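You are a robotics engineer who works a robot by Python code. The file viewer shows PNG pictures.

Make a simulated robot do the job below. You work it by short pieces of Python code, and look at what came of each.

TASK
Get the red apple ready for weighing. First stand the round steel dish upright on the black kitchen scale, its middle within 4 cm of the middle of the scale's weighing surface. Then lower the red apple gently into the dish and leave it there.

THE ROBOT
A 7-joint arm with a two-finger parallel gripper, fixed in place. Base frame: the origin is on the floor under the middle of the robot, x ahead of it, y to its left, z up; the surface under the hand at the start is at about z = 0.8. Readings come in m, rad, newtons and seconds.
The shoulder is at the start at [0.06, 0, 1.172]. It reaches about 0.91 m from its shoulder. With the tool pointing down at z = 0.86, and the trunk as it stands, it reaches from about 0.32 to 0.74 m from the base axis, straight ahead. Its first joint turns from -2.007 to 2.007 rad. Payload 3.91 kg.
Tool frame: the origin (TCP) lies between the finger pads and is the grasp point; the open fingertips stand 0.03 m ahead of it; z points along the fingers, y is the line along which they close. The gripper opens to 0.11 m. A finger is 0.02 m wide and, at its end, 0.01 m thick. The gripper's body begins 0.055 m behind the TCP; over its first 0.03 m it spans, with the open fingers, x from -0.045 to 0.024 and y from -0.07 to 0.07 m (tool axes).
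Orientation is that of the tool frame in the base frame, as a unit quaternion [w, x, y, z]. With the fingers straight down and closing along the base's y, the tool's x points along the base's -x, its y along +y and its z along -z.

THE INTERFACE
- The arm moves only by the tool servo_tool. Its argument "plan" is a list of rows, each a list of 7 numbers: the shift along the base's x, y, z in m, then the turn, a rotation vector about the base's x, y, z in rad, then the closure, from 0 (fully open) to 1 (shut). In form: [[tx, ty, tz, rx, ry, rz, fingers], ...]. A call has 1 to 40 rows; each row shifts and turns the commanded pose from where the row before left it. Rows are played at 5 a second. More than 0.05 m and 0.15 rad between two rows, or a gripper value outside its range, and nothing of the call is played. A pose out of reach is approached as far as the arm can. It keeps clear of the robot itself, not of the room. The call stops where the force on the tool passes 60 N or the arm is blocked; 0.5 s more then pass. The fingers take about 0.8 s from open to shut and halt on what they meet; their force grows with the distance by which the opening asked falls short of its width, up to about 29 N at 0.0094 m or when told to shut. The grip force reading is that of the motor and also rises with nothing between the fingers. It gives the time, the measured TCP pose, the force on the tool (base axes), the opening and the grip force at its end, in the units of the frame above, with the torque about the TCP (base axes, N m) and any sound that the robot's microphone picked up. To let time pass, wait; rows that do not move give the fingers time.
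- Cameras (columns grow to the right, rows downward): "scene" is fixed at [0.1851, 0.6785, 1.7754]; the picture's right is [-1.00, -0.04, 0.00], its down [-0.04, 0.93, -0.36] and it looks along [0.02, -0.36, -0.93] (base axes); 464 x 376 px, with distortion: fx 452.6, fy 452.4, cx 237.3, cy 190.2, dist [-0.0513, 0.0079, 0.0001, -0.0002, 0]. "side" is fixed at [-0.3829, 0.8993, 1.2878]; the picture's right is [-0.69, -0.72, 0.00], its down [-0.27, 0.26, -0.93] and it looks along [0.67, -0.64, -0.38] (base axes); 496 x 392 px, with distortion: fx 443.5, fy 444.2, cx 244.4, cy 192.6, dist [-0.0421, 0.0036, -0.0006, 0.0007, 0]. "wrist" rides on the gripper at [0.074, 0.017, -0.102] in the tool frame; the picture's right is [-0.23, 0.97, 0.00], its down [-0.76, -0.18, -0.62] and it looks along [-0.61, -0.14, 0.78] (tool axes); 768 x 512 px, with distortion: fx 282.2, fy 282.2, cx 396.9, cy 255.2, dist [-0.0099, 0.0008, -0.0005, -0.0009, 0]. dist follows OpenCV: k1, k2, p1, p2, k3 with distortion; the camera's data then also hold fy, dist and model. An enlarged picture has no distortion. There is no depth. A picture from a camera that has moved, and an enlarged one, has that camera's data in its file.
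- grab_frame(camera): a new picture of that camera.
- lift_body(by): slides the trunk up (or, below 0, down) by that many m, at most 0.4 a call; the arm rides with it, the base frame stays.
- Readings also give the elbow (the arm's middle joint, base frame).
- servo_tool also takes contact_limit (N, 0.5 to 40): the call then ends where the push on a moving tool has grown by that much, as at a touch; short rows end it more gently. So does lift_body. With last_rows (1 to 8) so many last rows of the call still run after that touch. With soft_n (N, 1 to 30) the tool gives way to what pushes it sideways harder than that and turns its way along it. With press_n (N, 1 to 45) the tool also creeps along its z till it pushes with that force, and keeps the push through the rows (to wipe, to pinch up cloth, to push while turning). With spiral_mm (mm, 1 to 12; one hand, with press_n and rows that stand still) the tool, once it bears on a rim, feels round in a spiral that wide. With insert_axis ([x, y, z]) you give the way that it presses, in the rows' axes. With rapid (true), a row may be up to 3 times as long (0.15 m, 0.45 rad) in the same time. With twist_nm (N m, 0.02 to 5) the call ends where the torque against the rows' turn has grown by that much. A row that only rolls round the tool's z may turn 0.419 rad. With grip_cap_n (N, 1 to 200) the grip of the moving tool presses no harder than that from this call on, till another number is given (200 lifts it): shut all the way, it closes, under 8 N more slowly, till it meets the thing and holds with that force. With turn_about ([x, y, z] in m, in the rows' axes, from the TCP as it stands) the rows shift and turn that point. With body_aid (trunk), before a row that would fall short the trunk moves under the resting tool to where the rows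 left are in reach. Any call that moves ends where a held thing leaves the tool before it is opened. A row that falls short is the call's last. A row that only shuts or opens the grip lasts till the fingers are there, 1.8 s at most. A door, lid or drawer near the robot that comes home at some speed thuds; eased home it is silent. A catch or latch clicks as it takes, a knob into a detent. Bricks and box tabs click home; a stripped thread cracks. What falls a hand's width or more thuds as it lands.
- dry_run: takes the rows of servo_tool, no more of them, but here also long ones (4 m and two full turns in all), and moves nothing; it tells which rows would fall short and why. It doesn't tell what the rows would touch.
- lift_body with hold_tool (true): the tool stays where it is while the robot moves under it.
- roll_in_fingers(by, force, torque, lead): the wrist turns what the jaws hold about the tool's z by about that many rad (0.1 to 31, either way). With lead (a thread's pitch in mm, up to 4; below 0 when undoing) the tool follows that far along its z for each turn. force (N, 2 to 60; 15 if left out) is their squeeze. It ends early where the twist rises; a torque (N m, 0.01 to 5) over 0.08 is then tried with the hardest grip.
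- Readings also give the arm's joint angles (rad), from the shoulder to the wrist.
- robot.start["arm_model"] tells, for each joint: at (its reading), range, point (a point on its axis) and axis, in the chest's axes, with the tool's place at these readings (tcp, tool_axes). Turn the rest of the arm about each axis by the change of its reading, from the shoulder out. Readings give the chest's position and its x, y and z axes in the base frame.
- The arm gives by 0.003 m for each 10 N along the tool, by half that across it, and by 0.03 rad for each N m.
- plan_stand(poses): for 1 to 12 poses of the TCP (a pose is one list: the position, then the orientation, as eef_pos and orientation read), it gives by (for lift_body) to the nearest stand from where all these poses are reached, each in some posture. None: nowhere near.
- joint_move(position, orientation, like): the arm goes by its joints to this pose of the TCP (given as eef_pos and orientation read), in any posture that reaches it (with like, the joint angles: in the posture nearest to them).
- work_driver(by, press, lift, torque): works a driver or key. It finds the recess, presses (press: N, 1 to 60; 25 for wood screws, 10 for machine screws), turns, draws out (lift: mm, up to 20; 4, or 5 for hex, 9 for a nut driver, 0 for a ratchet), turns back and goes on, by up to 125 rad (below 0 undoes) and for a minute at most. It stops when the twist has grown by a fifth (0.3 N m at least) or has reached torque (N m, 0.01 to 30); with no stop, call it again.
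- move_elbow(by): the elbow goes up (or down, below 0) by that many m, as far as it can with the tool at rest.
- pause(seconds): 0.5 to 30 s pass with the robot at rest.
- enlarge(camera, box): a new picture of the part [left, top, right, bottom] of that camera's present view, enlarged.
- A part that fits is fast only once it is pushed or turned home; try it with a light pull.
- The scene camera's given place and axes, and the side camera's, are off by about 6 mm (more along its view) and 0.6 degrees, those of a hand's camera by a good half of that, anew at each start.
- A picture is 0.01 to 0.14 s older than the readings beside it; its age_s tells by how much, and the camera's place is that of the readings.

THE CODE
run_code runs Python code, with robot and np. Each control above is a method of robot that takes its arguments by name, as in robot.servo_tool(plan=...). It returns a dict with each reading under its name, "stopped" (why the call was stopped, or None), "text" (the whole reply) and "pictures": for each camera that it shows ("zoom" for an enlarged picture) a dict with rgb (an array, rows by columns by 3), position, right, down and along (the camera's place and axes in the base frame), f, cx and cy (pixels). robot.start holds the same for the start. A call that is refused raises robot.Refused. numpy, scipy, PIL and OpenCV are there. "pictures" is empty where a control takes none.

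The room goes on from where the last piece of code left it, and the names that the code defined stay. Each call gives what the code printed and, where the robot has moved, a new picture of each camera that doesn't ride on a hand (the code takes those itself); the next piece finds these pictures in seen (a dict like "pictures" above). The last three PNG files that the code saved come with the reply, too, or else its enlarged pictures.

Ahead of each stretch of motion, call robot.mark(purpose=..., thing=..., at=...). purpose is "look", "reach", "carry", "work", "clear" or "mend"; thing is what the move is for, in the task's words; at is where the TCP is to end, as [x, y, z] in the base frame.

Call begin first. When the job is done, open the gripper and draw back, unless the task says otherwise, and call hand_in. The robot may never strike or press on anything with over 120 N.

Request:
begin()

```text
The code runs in /workdir/runs/start0.
clock: 0.0
eef_pos: [0.3351, 0.3817, 1.1398]
orientation: [0.0, 0.0, 1.0, 0.0]
wrist_force: [0.3, -0.2, 0.1]
torque: [0.01, 0.01, 0.02]
gripper_width: 0.1098
grip_force: 0.1
joint angles: [-1.091, 0.449, -0.192, 1.787, 0.105, 0.916, 0.853]
elbow: [0.1591, 0.1743, 1.5041]
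trunk travel left (down, up): [-0.757, 0.233]
chest position: [0.0002, 0.0005, 1.1712]
chest axes: [[1.0, 0.0, -0.0001], [0.0, 1.0, -0.0001], [0.0001, 0.0001, 1.0]]
at 0 s; pictures: scene, side
```

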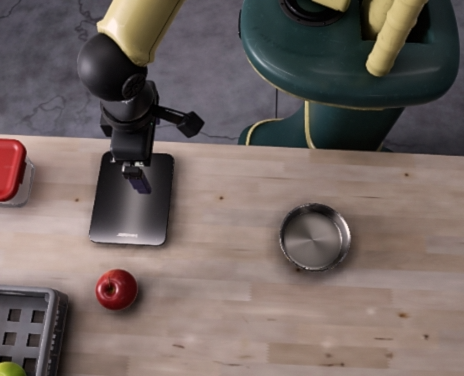

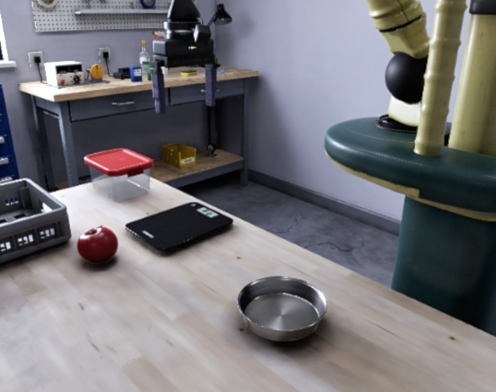

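```python
from PIL import Image
import cv2, json
print({k:(v if k!='pictures' else list(v.keys())) for k,v in robot.start.items()})
for k,p in robot.start['pictures'].items():
    print(k,{a:b for a,b in p.items() if a!='rgb'})
w=robot.grab_frame(camera='wrist')
print(w['text'])
p=w['pictures']['wrist']; print({a:b for a,b in p.items() if a!='rgb'})
Image.fromarray(p['rgb']).save('w0.png')
for c in ['scene','side']:
    im=robot.start['pictures'][c]['rgb']
    Image.fromarray(im).resize((im.shape[1]*2,im.shape[0]*2),Image.LANCZOS).save(c+'.png')
```

```text
{'stopped': None, 'text': 'clock: 0.0\neef_pos: [0.3351, 0.3817, 1.1398]\norientation: [0.0, 0.0, 1.0, 0.0]\nwrist_force: [0.3, -0.2, 0.1]\ntorque: [0.01, 0.01, 0.02]\ngripper_width: 0.1098\ngrip_force: 0.1\njoint angles: [-1.091, 0.449, -0.192, 1.787, 0.105, 0.916, 0.853]\nelbow: [0.1591, 0.1743, 1.5041]\ntrunk travel left (down, up): [-0.757, 0.233]\nchest position: [0.0002, 0.0005, 1.1712]\nchest axes: [[1.0, 0.0, -0.0001], [0.0, 1.0, -0.0001], [0.0001, 0.0001, 1.0]]', 'clock': 0.0, 'eef_pos': [0.3351, 0.3817, 1.1398], 'orientation': [0.0, 0.0, 1.0, 0.0], 'wrist_force': [0.3, -0.2, 0.1], 'torque': [0.01, 0.01, 0.02], 'gripper_width': 0.1098, 'grip_force': 0.1, 'joint angles': [-1.091, 0.449, -0.192, 1.787, 0.105, 0.916, 0.853], 'elbow': [0.1591, 0.1743, 1.5041], 'trunk travel left (down, up)': [-0.757, 0.233], 'chest position': [0.0002, 0.0005, 1.1712], 'chest axes': [[1.0, 0.0, -0.0001], [0.0, 1.0, -0.0001], [0.0001, 0.0001, 1.0]], 'pictures': ['scene', 'wrist', 'side'], 'arm_model': {'at': [-1.09066, 0.44768, -0.19234, 1.78687, 0.10402, 0.91682, 0.85382], 'range': [[-1.95477, 1.95477], [-0.31416, 2.70526], [-2.56563, 2.56563], [0.03491, 2.56563], [-2.86234, 2.86234], [-2.00713, 2.00713], [-3.00197, 3.00197]], 'point':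 [[0.0599, -0.0001, -0.0998], [0.0598, -0.0001, 0.0002], [0.0831, 0.0446, 0.1053], [0.1592, 0.1751, 0.3345], [0.2232, 0.2544, 0.3035], [0.3337, 0.3811, 0.1747], [0.3338, 0.3811, 0.1047]], 'axis': [[0.0001, 0.0001, -1.0], [-0.8869, 0.4619, -0.0001], [0.1998, 0.3839, 0.9015], [-0.791, 0.6062, -0.0828], [0.5219, 0.598, -0.6082], [-0.7536, 0.6573, -0.0004], [0.0004, -0.0001, -1.0]], 'slides': [False, False, False, False, False, False, False], 'tcp': [0.3338, 0.3811, -0.0303], 'tool_axes': [[-1.0, 0.0002, -0.0004], [0.0002, 1.0, -0.0001], [0.0004, -0.0001, -1.0]]}}
scene {'position': array([0.1851, 0.6785, 1.7754]), 'right': array([-0.999, -0.044,  0.   ]), 'down': array([-0.0412,  0.9336, -0.3559]), 'along': array([ 0.0157, -0.3556, -0.9345]), 'f': 452.6, 'cx': 237.3, 'cy': 190.2, 'fy': 452.4, 'dist': array([-0.0513,  0.0079,  0.0001, -0.0002,  0.    ]), 'model': 'radial', 'age_s': 0.051}
wrist {'position': array([0.26  , 0.398 , 1.2423]), 'right': array([ 0.2259,  0.9742, -0.001 ]), 'down': array([ 0.7627, -0.1762,  0.6223]), 'along': array([ 0.606 , -0.1414, -0.7828]), 'f': 282.2, 'cx': 396.9, 'cy': 255.2, 'fy': 282.2, 'dist': array([-0.0099,  0.0008, -0.0005, -0.0009,  0.    ]), 'model': 'radial', 'age_s': 0.049}
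side {'position': array([-0.3829,  0.8993,  1.2878]), 'right': array([-0.6893, -0.7245,  0.    ]), 'down': array([-0.2718,  0.2586, -0.9269]), 'along': array([ 0.6715, -0.639 , -0.3752]), 'f': 443.5, 'cx': 244.4, 'cy': 192.6, 'fy': 444.2, 'dist': array([-0.0421,  0.0036, -0.0006,  0.0007,  0.    ]), 'model': 'radial', 'age_s': 0.029}
taken
{'position': array([0.26  , 0.398 , 1.2423]), 'right': array([ 0.2259,  0.9742, -0.001 ]), 'down': array([ 0.7627, -0.1762,  0.6223]), 'along': array([ 0.606 , -0.1414, -0.7828]), 'f': 282.2, 'cx': 396.9, 'cy': 255.2, 'fy': 282.2, 'dist': array([-0.0099,  0.0008, -0.0005, -0.0009,  0.    ]), 'model': 'radial', 'age_s': 0.049}
at 0 s; pictures: w0.png, scene.png, side.png
```

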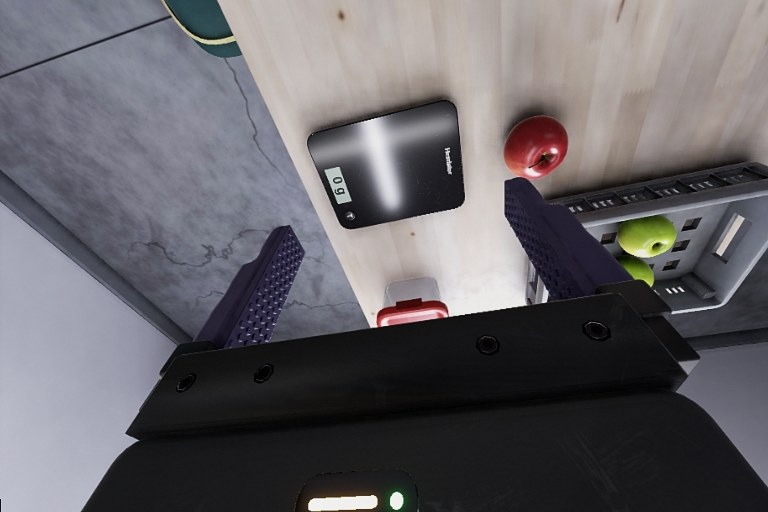

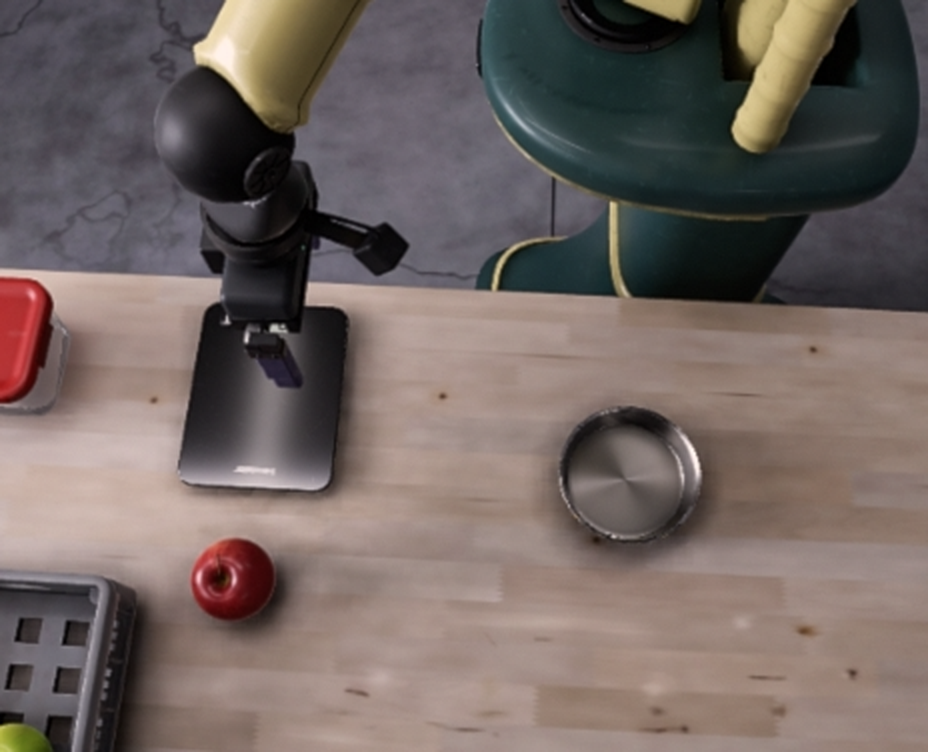

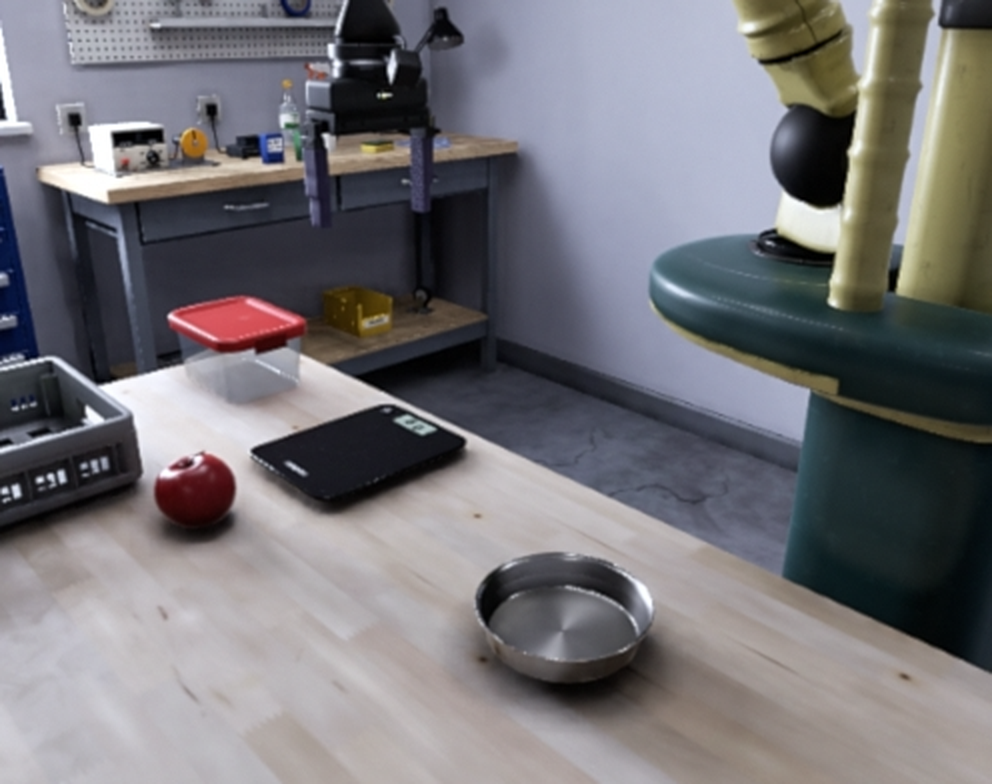

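```python
Z={}
def zoom(name,cam,box):
    r=robot.enlarge(camera=cam,box=box); p=r['pictures']['zoom']; Z[name]=p
    Image.fromarray(p['rgb']).save(name+'.png')
    print(name,p['rgb'].shape,{a:b for a,b in p.items() if a!='rgb'})
    return p
zoom('dish_sc','scene',[265,190,365,285]); zoom('dish_si','side',[227,260,337,360]); zoom('scale_w','wrist',[290,80,490,245])
```

```text
dish_sc (380, 464, 3) {'position': array([0.1851, 0.6785, 1.7754]), 'right': array([-0.999, -0.044,  0.   ]), 'down': array([-0.0412,  0.9336, -0.3559]), 'along': array([ 0.0157, -0.3556, -0.9345]), 'f': 1799.1, 'cx': -78.7, 'cy': 0.5, 'age_s': 0.051}
dish_si (388, 496, 3) {'position': array([-0.3829,  0.8993,  1.2878]), 'right': array([-0.6893, -0.7245,  0.    ]), 'down': array([-0.2718,  0.2586, -0.9269]), 'along': array([ 0.6715, -0.639 , -0.3752]), 'f': 1700.7, 'cx': 102.8, 'cy': -258.4, 'age_s': 0.029}
scale_w (512, 768, 3) {'position': array([0.26  , 0.398 , 1.2423]), 'right': array([ 0.2259,  0.9742, -0.001 ]), 'down': array([ 0.7627, -0.1762,  0.6223]), 'along': array([ 0.606 , -0.1414, -0.7828]), 'f': 871.8, 'cx': 404.9, 'cy': 543.3, 'age_s': 0.049}
at 0 s; pictures: dish_sc.png, dish_si.png, scale_w.png
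```

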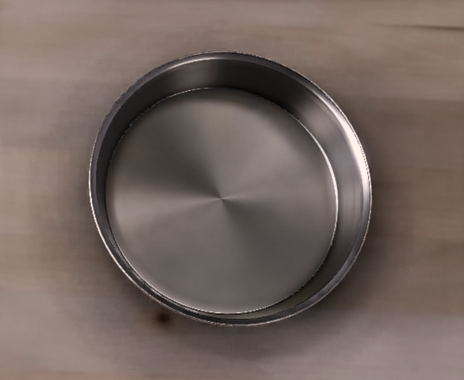

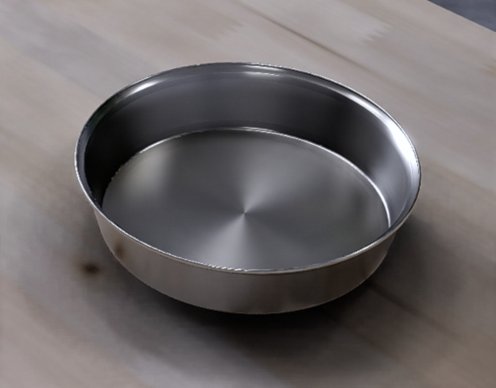

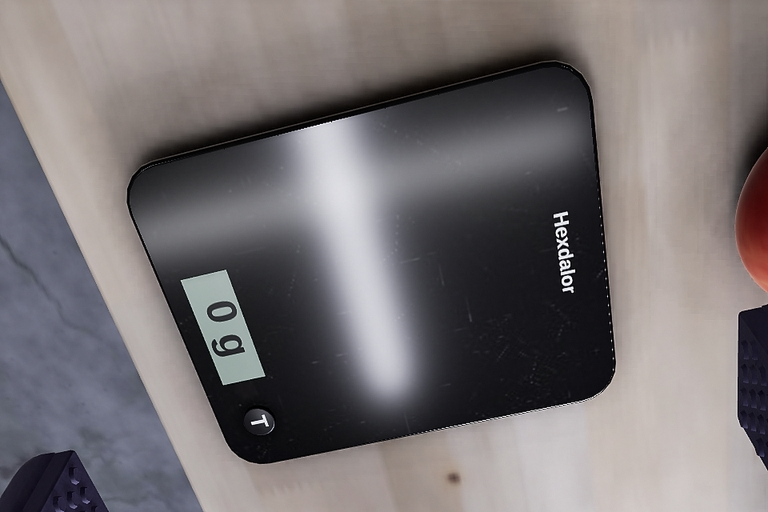

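```python
zoom('scale_sc','scene',[75,140,190,255]); zoom('scale_si','side',[115,190,245,265]); zoom('apple_si','side',[65,215,135,280])
```

```text
scale_sc (380, 464, 3) {'position': array([0.1851, 0.6785, 1.7754]), 'right': array([-0.999, -0.044,  0.   ]), 'down': array([-0.0412,  0.9336, -0.3559]), 'along': array([ 0.0157, -0.3556, -0.9345]), 'f': 1484.6, 'cx': 577.6, 'cy': 165.9, 'age_s': 0.051}
scale_si (388, 496, 3) {'position': array([-0.3829,  0.8993,  1.2878]), 'right': array([-0.6893, -0.7245,  0.    ]), 'down': array([-0.2718,  0.2586, -0.9269]), 'along': array([ 0.6715, -0.639 , -0.3752]), 'f': 1682.7, 'cx': 493.7, 'cy': 60.9, 'age_s': 0.029}
apple_si (388, 496, 3) {'position': array([-0.3829,  0.8993,  1.2878]), 'right': array([-0.6893, -0.7245,  0.    ]), 'down': array([-0.2718,  0.2586, -0.9269]), 'along': array([ 0.6715, -0.639 , -0.3752]), 'f': 2620.0, 'cx': 1107.3, 'cy': -132.9, 'age_s': 0.029}
at 0 s; pictures: scale_sc.png, scale_si.png, apple_si.png
```

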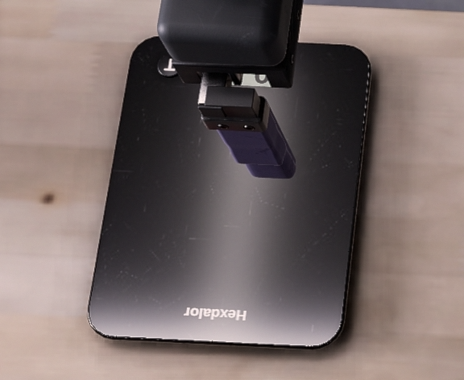

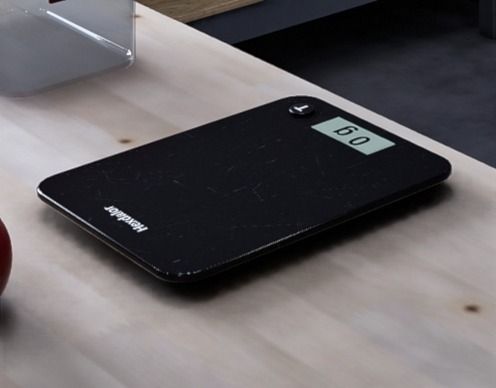

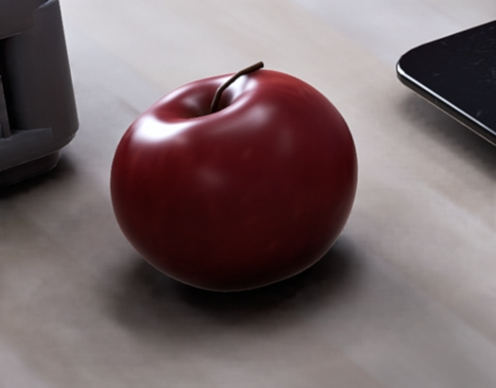

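```python
zoom('apple_sc','scene',[80,255,155,325]); zoom('apple_w','wrist',[470,90,610,200]); zoom('grip_si','side',[130,0,250,125])
```

```text
apple_sc (380, 464, 3) {'position': array([0.1851, 0.6785, 1.7754]), 'right': array([-0.999, -0.044,  0.   ]), 'down': array([-0.0412,  0.9336, -0.3559]), 'along': array([ 0.0157, -0.3556, -0.9345]), 'f': 2416.0, 'cx': 876.5, 'cy': -347.3, 'age_s': 0.051}
apple_w (512, 768, 3) {'position': array([0.26  , 0.398 , 1.2423]), 'right': array([ 0.2259,  0.9742, -0.001 ]), 'down': array([ 0.7627, -0.1762,  0.6223]), 'along': array([ 0.606 , -0.1414, -0.7828]), 'f': 1296.9, 'cx': -279.1, 'cy': 765.7, 'age_s': 0.049}
grip_si (388, 496, 3) {'position': array([-0.3829,  0.8993,  1.2878]), 'right': array([-0.6893, -0.7245,  0.    ]), 'down': array([-0.2718,  0.2586, -0.9269]), 'along': array([ 0.6715, -0.639 , -0.3752]), 'f': 1357.2, 'cx': 416.4, 'cy': 594.4, 'age_s': 0.029}
at 0 s; pictures: apple_sc.png, apple_w.png, grip_si.png
```

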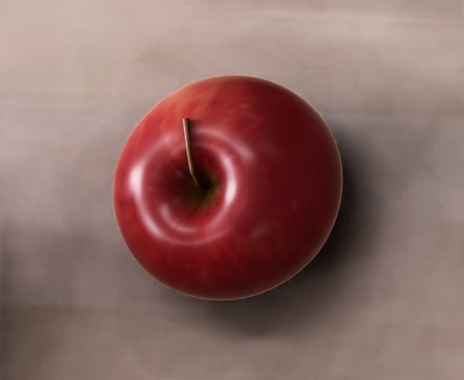

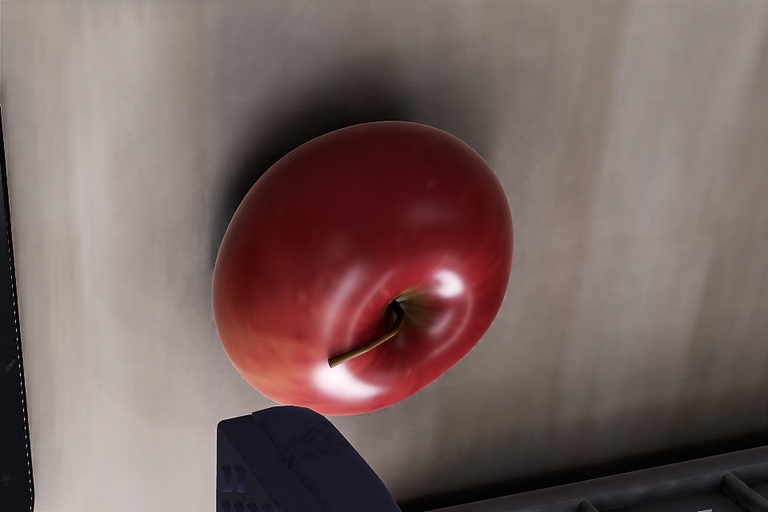

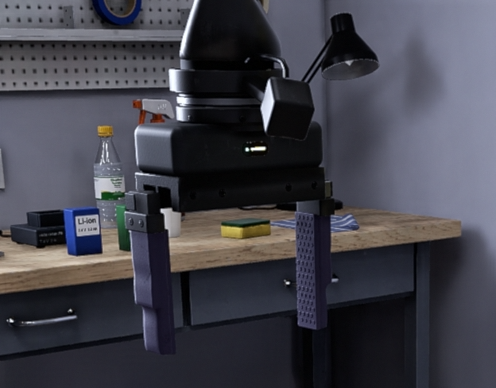

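```python
def ray(p,u,v):
    if 'dist' in p:
        K=np.array([[p['f'],0,p['cx']],[0,p.get('fy',p['f']),p['cy']],[0,0,1]])
        x,y=cv2.undistortPoints(np.array([[[u,v]]],float),K,np.array(p['dist']))[0,0]
    else: x,y=(u-p['cx'])/p['f'],(v-p['cy'])/p['f']
    d=np.array(p['along'])+x*np.array(p['right'])+y*np.array(p['down'])
    return np.array(p['position']),d/np.linalg.norm(d)
def onz(p,u,v,z):
    o,d=ray(p,u,v); return o+d*(z-o[2])/d[2]
def tri(*obs):
    A=np.zeros((3,3));b=np.zeros(3);R=[]
    for n,u,v in obs:
        o,d=ray(Z[n] if isinstance(n,str) else n,u,v);M=np.eye(3)-np.outer(d,d);A+=M;b+=M@o;R.append((o,M))
    x=np.linalg.solve(A,b); return x.round(4),[round(float(np.linalg.norm(M@(x-o))),4) for o,M in R]
def proj(p,X):
    X=np.atleast_2d(X)-p['position']; z=X@p['along']; x=X@p['right']/z; y=X@p['down']/z
    if 'dist' in p:
        k=p['dist'];r2=x*x+y*y;s=1+k[0]*r2+k[1]*r2*r2
        x,y=x*s+2*k[2]*x*y+k[3]*(r2+2*x*x),y*s+k[2]*(r2+2*y*y)+2*k[3]*x*y
    return np.c_[p['f']*x+p['cx'],p.get('fy',p['f'])*y+p['cy']]
print('dish floor centre',tri(('dish_sc',222,198),('dish_si',244,213)))
print('knot near dish',tri(('dish_sc',163,318),('dish_si',90,268)))
print('knot far',tri(('scale_sc',48,198),('scale_si',126,141),('scale_w',453,478)))
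S=robot.start['pictures']
print('knot mid',tri((S['scene'],221,197.7),('scale_si',472,308),(S['wrist'],341,15)))
print('T',tri(('scale_sc',168,68),('scale_si',301,108),('scale_w',259,421)))
print('logo',tri(('scale_sc',215,314),('scale_si',126,219),('scale_w',564,252)))
print('stem tip',tri(('apple_sc',186,120),('apple_si',262,65),('apple_w',331,363)))
print('apple c',tri(('apple_sc',228,187),('apple_si',234,180),('apple_w',363,268)))
```

```text
dish floor centre (array([0.0297, 0.4187, 0.8038]), [0.0002, 0.0002])
knot near dish (array([0.0611, 0.4845, 0.7917]), [0.0001, 0.0001])
knot far (array([0.5654, 0.3522, 0.7976]), [0.0066, 0.0017, 0.0067])
knot mid (array([0.2329, 0.3316, 0.7986]), [0.0068, 0.0019, 0.0057])
T (array([0.4903, 0.256 , 0.8162]), [0.0052, 0.0015, 0.0058])
logo (array([0.4322, 0.4341, 0.8169]), [0.0065, 0.0022, 0.006])
stem tip (array([0.4448, 0.5355, 0.8688]), [0.0061, 0.0029, 0.0055])
apple c (array([0.4338, 0.5558, 0.8344]), [0.0078, 0.003, 0.0066])
at 0 s; pictures: none, as the robot has not moved
```

```python
from scipy.optimize import least_squares
def big(name,k=2,pts=None,out=None):
    im=cv2.resize(Z[name]['rgb'],None,fx=k,fy=k,interpolation=cv2.INTER_CUBIC)
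    if pts is not None:
        for u,v in pts: cv2.circle(im,(int(round((u+.5)*k-.5)),int(round((v+.5)*k-.5))),1,(0,255,0),-1)
    Image.fromarray(im).save((out or name+'_b')+'.png')
rim_sc=[(89,190),(372,195),(228,51),(232,326),(128,90),(330,92),(130,282),(332,289)]
rim_si=[(75,160),(421,172),(240,62),(255,273),(130,84),(370,99),(130,239),(380,243)]
def res(x):
    r=[]
    for n,P in (('dish_sc',rim_sc),('dish_si',rim_si)):
        for u,v in P:
            X=onz(Z[n],u,v,x[2]); r.append(np.hypot(*(X[:2]-x[:2]))-x[3])
    return r
f=least_squares(res,[.03,.42,.84,.08]);print(f.x,np.round(f.fun,4))
th=np.linspace(0,2*np.pi,90)
circ=lambda x:np.c_[x[0]+x[3]*np.cos(th),x[1]+x[3]*np.sin(th),x[2]+0*th]
for n,P in (('dish_sc',[(105,200),(338,200),(220,87),(222,313)]),('dish_si',[(103,205),(388,215),(240,128)])):
    print([np.hypot(*(onz(Z[n],u,v,.8038)[:2]-[.0297,.4187])).round(4) for u,v in P])
for n in ('dish_sc','dish_si'): big(n,2,np.r_[proj(Z[n],circ(f.x)),proj(Z[n],circ([.0297,.4187,.8038,.065]))])
for n,P in (('scale_sc',[(130,35),(375,46),(341,349),(85,337)]),('scale_w',[(119,168),(588,52),(619,394),(241,467)]),('scale_si',[(301,91),(463,163),(177,283),(27,182)])):
    C=np.array([onz(Z[n],u,v,.8165) for u,v in P]);print(n,C.round(4),C.mean(0))
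```

```text
[0.02959164 0.41884465 0.83376941 0.07660984] [-0.     -0.0008 -0.0004 -0.0001 -0.0012  0.0013  0.0009 -0.0009 -0.0006
 -0.0003  0.0005  0.0005  0.0005 -0.0001  0.0001  0.0006]
[np.float64(0.0649), np.float64(0.0643), np.float64(0.0649), np.float64(0.064)]
[np.float64(0.0639), np.float64(0.0645), np.float64(0.0653)]
scale_sc [[0.5254 0.2276 0.8165]
 [0.3496 0.2286 0.8165]
 [0.3515 0.4497 0.8165]
 [0.5217 0.4491 0.8165]] [0.43705901 0.33874228 0.8165    ]
scale_w [[0.3425 0.2419 0.8165]
 [0.344  0.459  0.8165]
 [0.5141 0.4593 0.8165]
 [0.5127 0.2408 0.8165]] [0.42832676 0.35024454 0.8165    ]
scale_si [[0.514  0.236  0.8165]
 [0.3464 0.2328 0.8165]
 [0.3421 0.4555 0.8165]
 [0.5163 0.452  0.8165]] [0.42968817 0.34406862 0.8165    ]
at 0 s; pictures: dish_sc_b.png, dish_si_b.png
```

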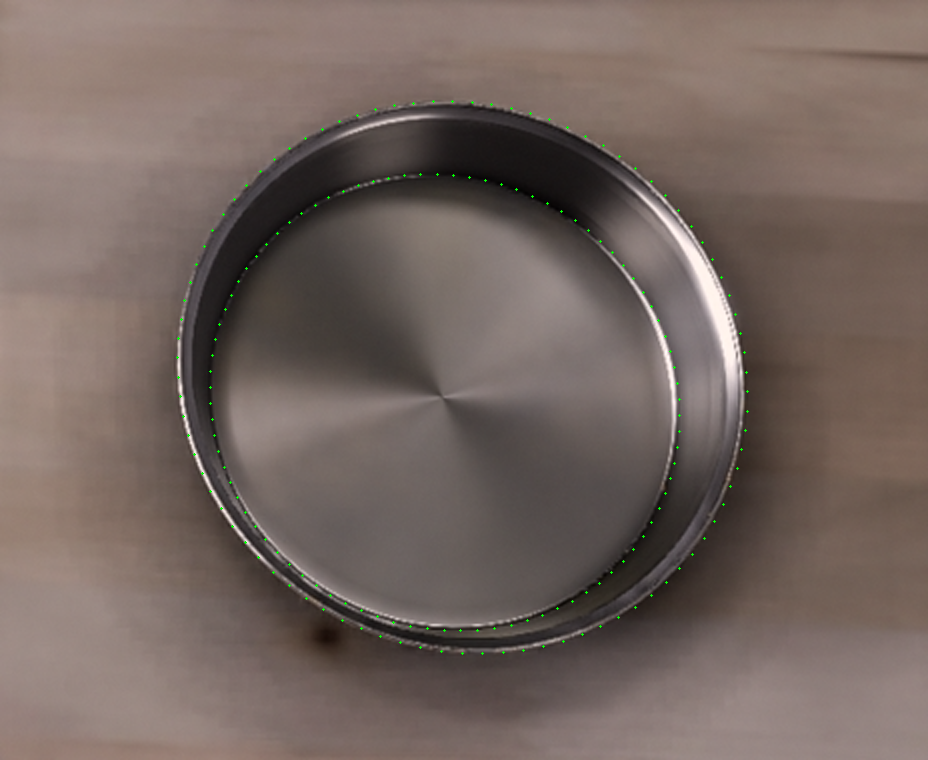

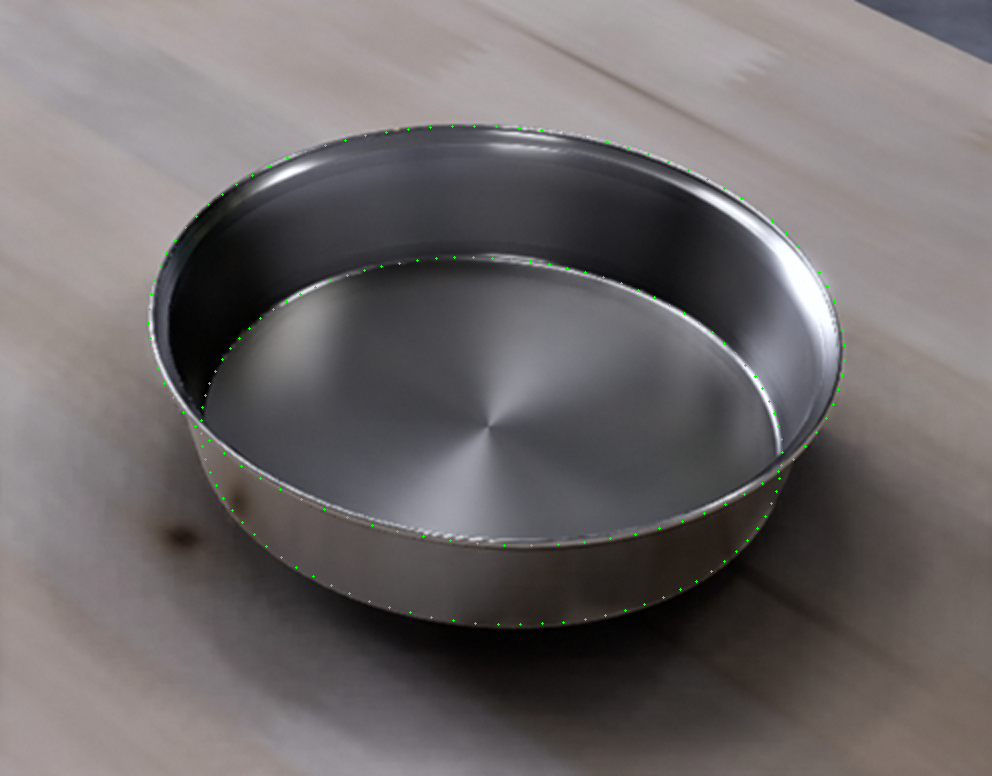

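```python
from scipy.spatial.transform import Rotation as Rot, Slerp
from scipy.interpolate import CubicSpline
def Rq(q): return Rot.from_quat([q[1],q[2],q[3],q[0]])
def qR(R): q=R.as_quat(); return [q[3],q[0],q[1],q[2]]
R0=Rq([0,0,1,0])
a=np.radians(15)
Rg=Rot.from_rotvec([-a,0,0])*R0
zg=Rg.apply([0,0,1]);print(zg)
D=np.array([.028,.421])
wall=np.array([D[0],D[1]+.0735,.834])   # wall line at rim height
G=wall-zg*0.009
PRE=G-zg*0.085
print(G,PRE)
cur={'p':np.array(robot.start['eef_pos']),'R':R0,'g':0.0}
def bez(P,t):
    P=[np.array(p,float) for p in P]
    while len(P)>1: P=[(1-t)*x+t*y for x,y in zip(P[:-1],P[1:])]
    return P[0]
def rows(ctrl,R1=None,g1=None,vmax=.04,n=None,gspan=(0,1),rspan=(0,1)):
    P=[cur['p']]+list(ctrl); R1=cur['R'] if R1 is None else R1; g1=cur['g'] if g1 is None else g1
    T=np.linspace(0,1,400);C=np.array([bez(P,t) for t in T]);s=np.r_[0,np.cumsum(np.linalg.norm(np.diff(C,axis=0),axis=1))]
    rv=(R1*cur['R'].inv()).as_rotvec()
    n=n or int(max(3,np.ceil(1.5*s[-1]/vmax),np.ceil(1.5*np.linalg.norm(rv)/.12/(rspan[1]-rspan[0]))))
    u=np.linspace(0,1,n+1);e=3*u**2-2*u**3
    pts=np.array([np.interp(e*s[-1],s,C[:,i]) for i in range(3)]).T
    er=np.clip((e-rspan[0])/(rspan[1]-rspan[0]),0,1);eg=np.clip((e-gspan[0])/(gspan[1]-gspan[0]),0,1)
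    return [[*map(float,pts[i+1]-pts[i]),*map(float,rv*(er[i+1]-er[i])),float(cur['g']+(g1-cur['g'])*eg[i+1])] for i in range(n)]
def run(plan,**k):
    r=robot.servo_tool(plan=plan,**k)
    cur['p']=np.array(r['eef_pos']);cur['R']=Rq(r['orientation']);cur['g']=plan[-1][6]
    print(r['text']);return r
pl=rows([[.12,.50,1.08],PRE],Rg,.6,vmax=.045)
print(len(pl))
PL=np.array([.429,.36+G[1]-D[1],G[2]+.022])
ex=[[*(G-PRE),0,0,0,.6],[0,0,.08,0,0,0,1],[*(PL-G+[0,0,-.03]),0,0,0,1],[0,0,-.05,0,0,0,1]]
print(robot.dry_run(plan=pl+[[float(x) for x in e] for e in ex])['text'])
```

```text
[ 0.         -0.25881905 -0.96592583]
[0.028      0.49682937 0.84269333] [0.028      0.51882899 0.92479703]
14
every row is in reach
at 0 s; pictures: scene, side
```

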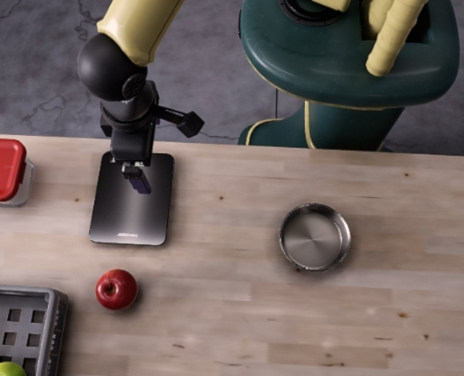

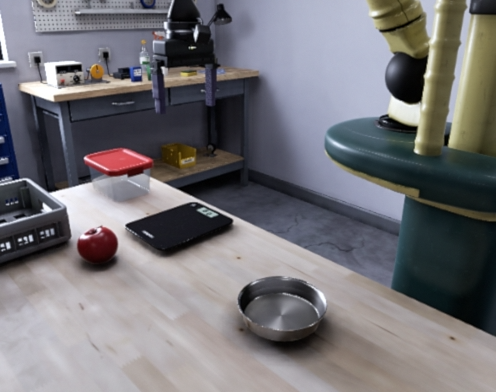

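```python
robot.mark(purpose='reach',thing='round steel dish',at=[float(x) for x in G])
pl=rows([PRE-zg*.13+[.03,0,0],PRE],Rg,.6,vmax=.045)
r=run(pl)
W1=robot.grab_frame(camera='wrist')['pictures']['wrist'];Z['w1']=W1
big('w1',2,np.r_[proj(W1,circ(f.x)),proj(W1,circ([.0297,.4187,.8038,.0645]))])
```

```text
clock: 3.4
eef_pos: [0.0267, 0.5189, 0.9255]
orientation: [-0.002, 0.002, 0.992, -0.13]
wrist_force: [0.6, -0.1, -0.2]
torque: [0.0, 0.01, -0.01]
gripper_width: 0.044
grip_force: 0.1
joint angles: [-1.684, 1.018, -0.093, 1.459, 0.119, 0.932, 1.545]
elbow: [0.0241, 0.3464, 1.3431]
joints allow a turn about the tool's z of: [1.047, -5.411]
trunk travel left (down, up): [-0.757, 0.233]
chest position: [-0.0, 0.0005, 1.1712]
chest axes: [[1.0, 0.0, 0.0], [0.0, 1.0, -0.0001], [0.0, 0.0001, 1.0]]
at 3 s; pictures: scene, side, w1_b.png
```

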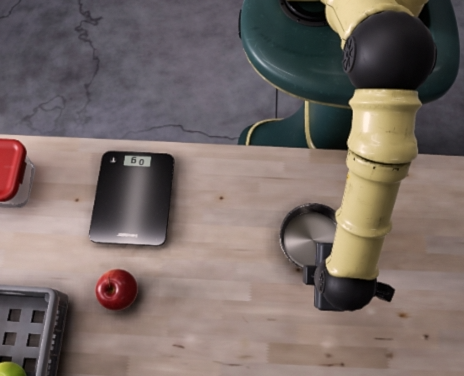

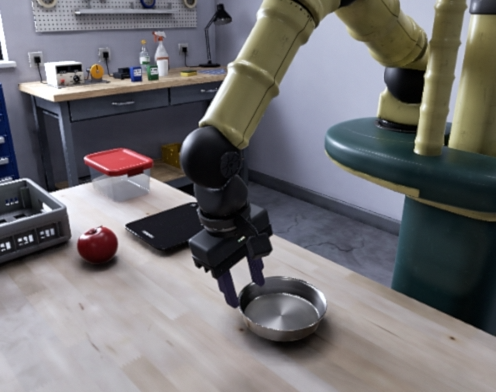

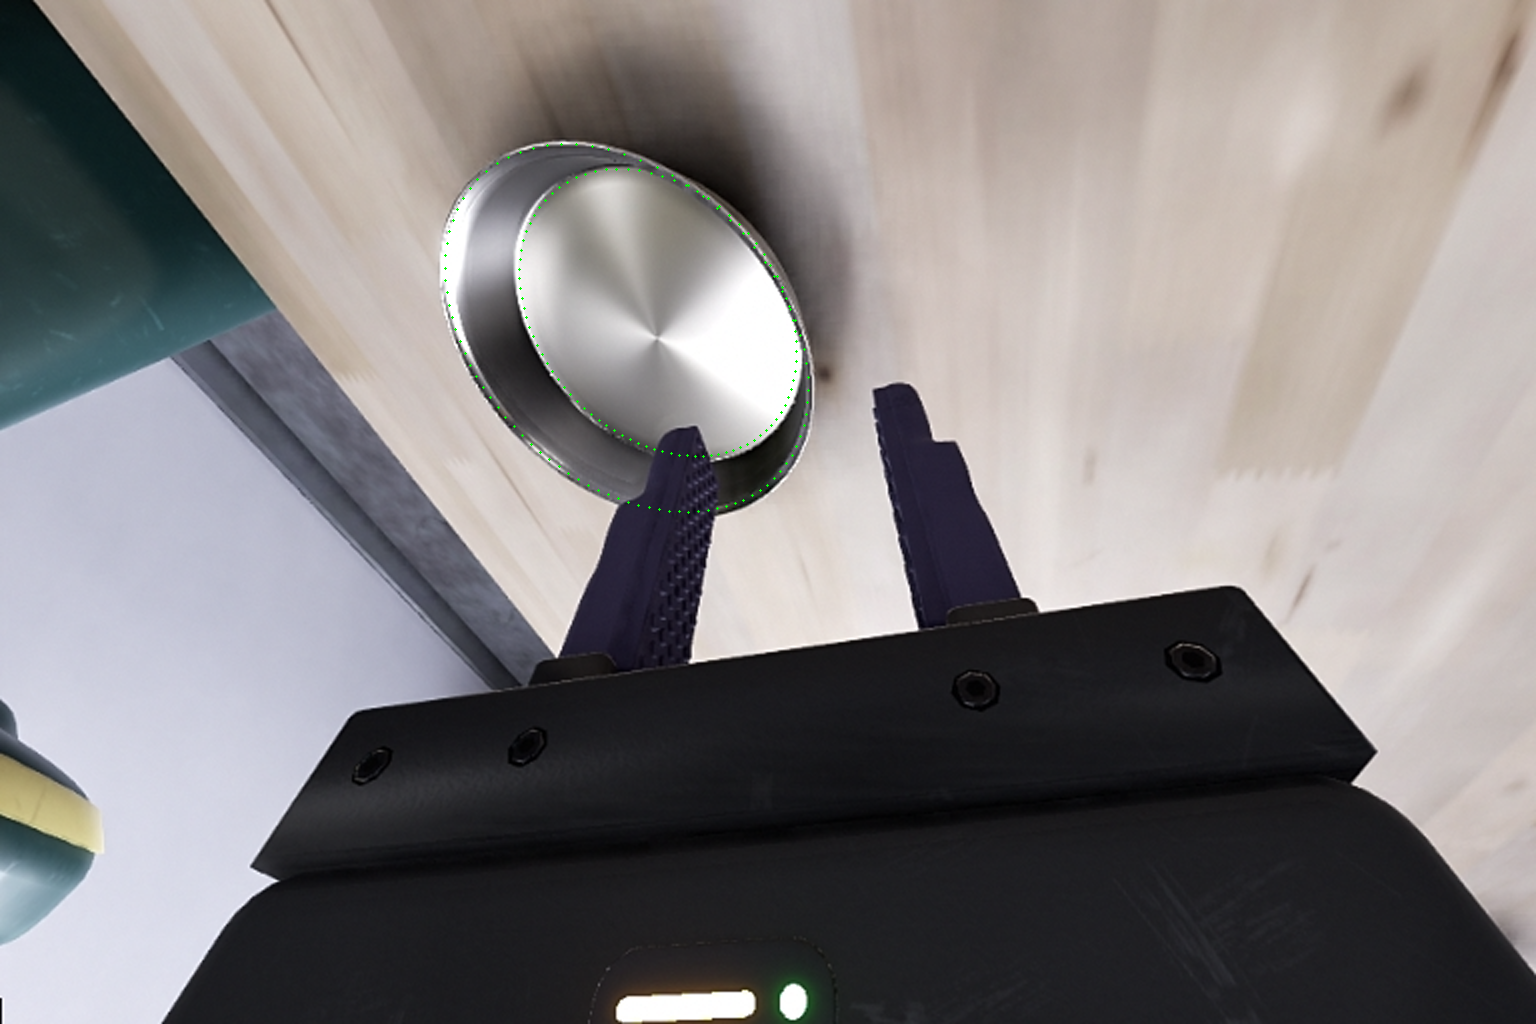

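```python
zoom('dish_w1','wrist',[200,55,480,275]); zoom('g_si1','side',[205,265,290,345]); zoom('scale_sc1','scene',[75,140,190,255])
w2=lambda P:[((u+.5)/2-.5,(v+.5)/2-.5) for u,v in P]
rim_w=w2([(441,270),(565,140),(815,385),(735,513),(700,183),(780,272),(480,390),(560,470),(470,180),(790,470)])
def res2(x): return [np.hypot(*(onz(W1,u,v,x[2])[:2]-x[:2]))-.076 for u,v in rim_w]
f2=least_squares(res2,[.03,.42,.84]);print(f2.x,f2.fun.round(4))
print(tri(('dish_sc',222,198),('dish_si',244,213),('w1',329,169)))
print(tri(('dish_sc',163,318),('dish_si',90,268),('w1',412,186.5)))
tips=np.array([cur['p']+cur['R'].apply([x,y,.03]) for y in(-.022,.022) for x in (-.01,.01)])
big('dish_w1',2,proj(Z['dish_w1'],tips));big('g_si1',2,proj(Z['g_si1'],tips))
print(proj(Z['dish_w1'],tips)*2,proj(Z['g_si1'],tips)*2)
```

```text
dish_w1 (512, 768, 3) {'position': array([-0.0481,  0.5604,  1.018 ]), 'right': array([ 0.2289,  0.9403, -0.2517]), 'down': array([ 0.7627, -0.0126,  0.6467]), 'along': array([ 0.605, -0.34 , -0.72 ]), 'f': 652.4, 'cx': 516.1, 'cy': 465.7, 'age_s': 0.035}
g_si1 (388, 496, 3) {'position': array([-0.3829,  0.8993,  1.2878]), 'right': array([-0.6893, -0.7245,  0.    ]), 'down': array([-0.2718,  0.2586, -0.9269]), 'along': array([ 0.6715, -0.639 , -0.3752]), 'f': 2133.9, 'cx': 233.0, 'cy': -348.6, 'age_s': 0.048}
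scale_sc1 (380, 464, 3) {'position': array([0.1851, 0.6785, 1.7754]), 'right': array([-0.999, -0.044,  0.   ]), 'down': array([-0.0412,  0.9336, -0.3559]), 'along': array([ 0.0157, -0.3556, -0.9345]), 'f': 1484.6, 'cx': 577.6, 'cy': 165.9, 'age_s': 0.036}
[0.02755246 0.42492939 0.84117479] [-0.     -0.0004 -0.0005  0.0013  0.0007 -0.      0.0007 -0.0011 -0.
 -0.0007]
(array([0.0302, 0.4191, 0.8038]), [0.0007, 0.0005, 0.0012])
(array([0.0611, 0.4857, 0.7921]), [0.0012, 0.0009, 0.002])
[[ 885.74673482  853.09339307]
 [ 833.3551173   711.00690137]
 [1246.84675756  783.52248737]
 [1223.51073544  629.10802808]] [[512.82556994 156.38034058]
 [600.58911822 207.62386314]
 [316.12565032 323.36332143]
 [402.88240141 379.86347859]]
at 3 s; pictures: scale_sc1.png, dish_w1_b.png, g_si1_b.png
```

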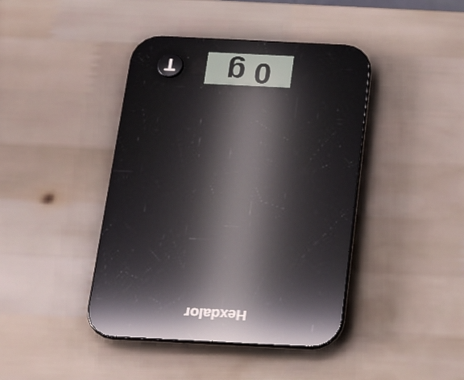

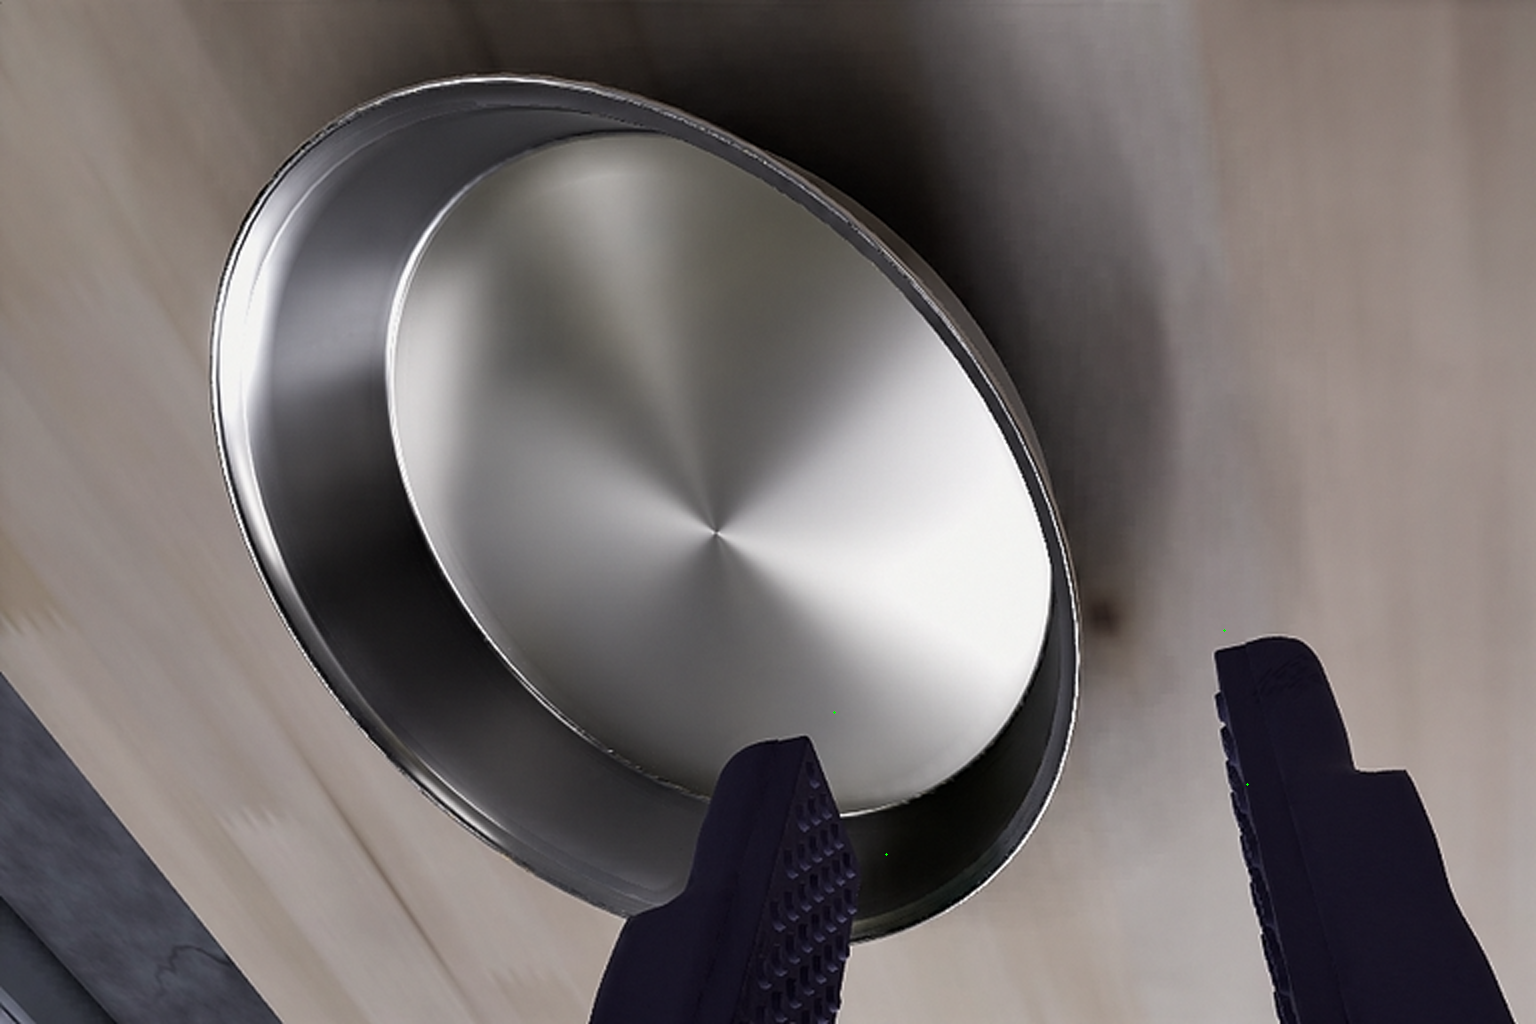

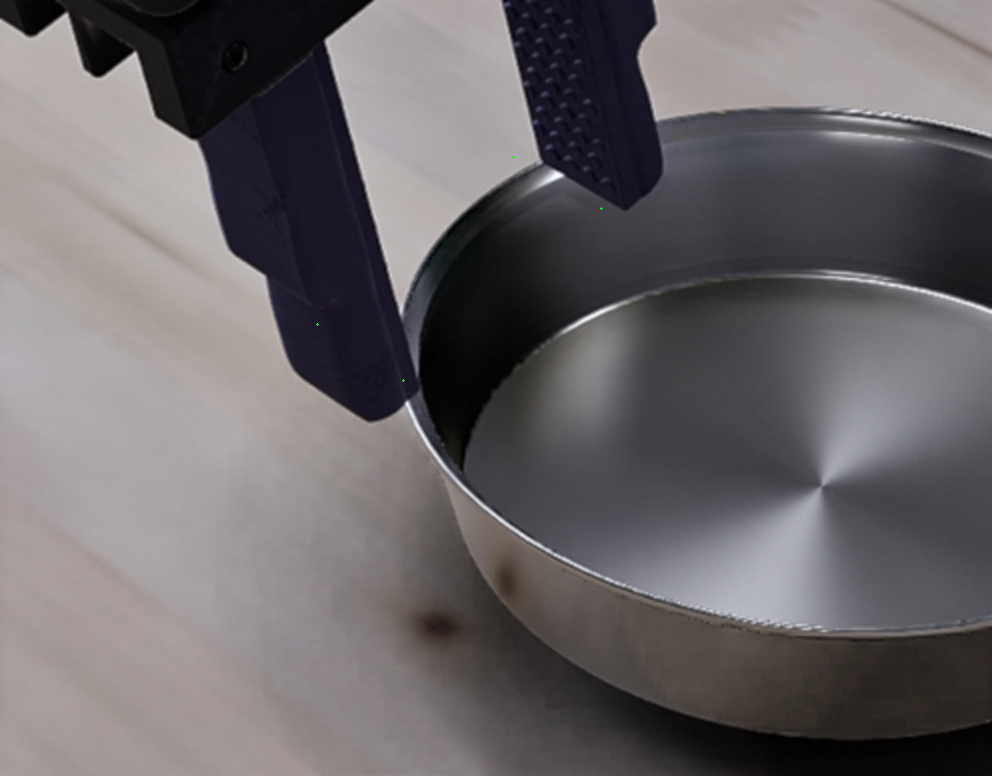

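```python
def kind(p):
    pos=np.array(p['position'])
    return 0 if np.allclose(pos,S['scene']['position']) else 1 if np.allclose(pos,S['side']['position']) else 2
def corr(p,c):
    k=kind(p);d=c[6*k:6*k+6];B=np.array([p['right'],p['down'],p['along']]).T
    B2=B@Rot.from_rotvec(d[3:]).as_matrix();q=dict(p);q.update(position=p['position']+B@d[:3],right=B2[:,0],down=B2[:,1],along=B2[:,2]);return q
Z['sc0']=S['scene'];Z['w0']=S['wrist'];Z['si0']=S['side']
h=lambda u,v:((u+.5)/2-.5,(v+.5)/2-.5)
feat={'floor':[('dish_sc',222,198),('dish_si',244,213),('dish_w1',*h(716,533)),('g_si1',*h(822,485))],
'k1':[('dish_sc',163,318),('dish_si',90,268),('dish_w1',*h(1104,616)),('g_si1',*h(438,625))],
'k2':[('scale_sc',48,198),('scale_si',126,141),('scale_w',453,478)],
'k3':[('sc0',221,197.7),('scale_si',472,308),('w0',341,15)],
'T':[('scale_sc1',169.5,66),('scale_si',301,108),('scale_w',259,421)],
'logo':[('scale_sc',215,314),('scale_si',126,219),('scale_w',564,252)],
'd1':[('scale_sc1',207,52),('scale_si',339,118),('scale_w',223,385)],
'd2':[('scale_sc1',293,56),('scale_si',396,145),('scale_w',180,280)],
'd3':[('scale_sc1',291,88),('scale_si',367,154),('scale_w',226,269)],
'd4':[('scale_sc1',204,84),('scale_si',311,126),('scale_w',265,376)],
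'stem':[('apple_sc',186,120),('apple_si',262,65),('apple_w',331,363)],
'apple':[('apple_sc',228,187),('apple_si',234,180),('apple_w',363,268)]}
names=list(feat);P1=cur['p'].copy();R1_=cur['R']
tipobs=[('dish_w1',(1,-1),h(808,737)),('dish_w1',(-1,-1),h(860,878)),('dish_w1',(1,1),h(1214,652)),('g_si1',(-1,-1),h(541,161)),('g_si1',(1,-1),h(626,210)),('g_si1',(1,1),h(419,390))]
rims={'dish_sc':[h(*q) for q in [(178,380),(744,400),(450,102),(480,652)]],'dish_si':[h(*q) for q in [(149,320),(843,345),(480,125),(520,547)]],
'dish_w1':[h(*q) for q in [(210,370),(490,72),(1083,640),(860,942),(300,148),(700,117),(300,655),(500,858),(1010,848)]]}
flo={'dish_w1':[h(*q) for q in [(390,350),(620,131),(860,816),(490,640),(600,745),(450,200)]],'dish_si':[h(480,257),h(781,440)],'dish_sc':[h(430,176),h(676,400),h(450,627)]}
def BA(x):
    c=x[:18];X=x[18:18+3*len(names)].reshape(-1,3);zt,zr,rr,rf,hw,tl=x[-6:];r=[]
    for k,(sp,sr) in enumerate([(.004,.007),(.004,.007),(.002,.004)]):
        r+=list(c[6*k:6*k+3]/(sp*np.array([1,1,1.7])))+list(c[6*k+3:6*k+6]/sr)
    C={n:corr(p,c) for n,p in Z.items()}
    def add(n,X,uv,s):
        p=C[n];dist=(X-p['position'])@p['along'];r.extend((proj(p,X)[0]-uv)*dist/p['f']/s)
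    for i,nm in enumerate(names):
        for n,u,v in feat[nm]: add(n,X[i],(u,v),.002 if nm=='apple' else .0008)
        if nm[0]=='k': r.append((X[i][2]-zt)/.0003)
    for n,(sx,sy),uv in tipobs: add(n,P1+R1_.apply([sx*.01,sy*hw,tl]),uv,.0007)
    r+=[(hw-.022)/.002,(tl-.03)/.001]
    for n,P in rims.items():
        for u,v in P: r.append((np.hypot(*(onz(C[n],u,v,zr)[:2]-X[0][:2]))-rr)/.0007)
    for n,P in flo.items():
        for u,v in P: r.append((np.hypot(*(onz(C[n],u,v,X[0][2])[:2]-X[0][:2]))-rf)/.001)
    return np.array(r)
x0=np.r_[np.zeros(18),np.concatenate([tri(*feat[n])[0] for n in names]),.797,.835,.076,.0645,.022,.03]
ba=least_squares(BA,x0,x_scale=.001);CC=ba.x[:18]
sd=np.sqrt(np.diag(np.linalg.inv(ba.jac.T@ba.jac)))
print(ba.cost,len(ba.fun),CC.reshape(3,6).round(4),ba.x[-6:].round(4),sd[-6:].round(4))
PT={n:ba.x[18+3*i:21+3*i] for i,n in enumerate(names)}
for i,n in enumerate(names):print(n,PT[n].round(4),sd[18+3*i:21+3*i].round(4))
for n,P in (('scale_sc',[(130,35),(375,46),(341,349),(85,337)]),('scale_w',[(119,168),(588,52),(619,394),(241,467)]),('scale_si',[(301,91),(463,163),(177,283),(27,182)])):
    C=np.array([onz(corr(Z[n],CC),u,v,PT['logo'][2]) for u,v in P]);print(n,C.mean(0))
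```

```text
15.984225484874823 139 [[ 0.0023  0.0027  0.0072 -0.0071  0.0041 -0.0073]
 [-0.0012 -0.0026  0.0022 -0.0022 -0.0036 -0.0018]
 [ 0.002  -0.0025  0.0005 -0.001   0.0011  0.0005]] [0.8023 0.8428 0.0748 0.0632 0.0229 0.0294] [0.0016 0.0015 0.0003 0.0004 0.0004 0.0009]
floor [0.0256 0.4289 0.8134] [0.0011 0.001  0.0015]
k1 [0.0553 0.494  0.8023] [0.0012 0.0011 0.0016]
k2 [0.5564 0.3613 0.8023] [0.0019 0.0014 0.0017]
k3 [0.2295 0.3392 0.8023] [0.0014 0.0011 0.0016]
T [0.4812 0.2669 0.8228] [0.0019 0.0015 0.0023]
logo [0.4261 0.4411 0.8202] [0.0016 0.0012 0.0019]
d1 [0.4576 0.2533 0.8188] [0.0019 0.0015 0.0023]
d2 [0.3973 0.2532 0.8189] [0.0017 0.0014 0.0022]
d3 [0.3959 0.2785 0.8211] [0.0017 0.0013 0.0021]
d4 [0.4561 0.2783 0.8211] [0.0018 0.0014 0.0022]
stem [0.4389 0.5411 0.8708] [0.0015 0.0012 0.0018]
apple [0.4278 0.5614 0.8367] [0.0021 0.0016 0.0028]
scale_sc [0.42601437 0.35190764 0.82024424]
scale_w [0.42559975 0.35360142 0.82024424]
scale_si [0.42654272 0.35180046 0.82024424]
at 3 s; pictures: none, as the robot has not moved
```

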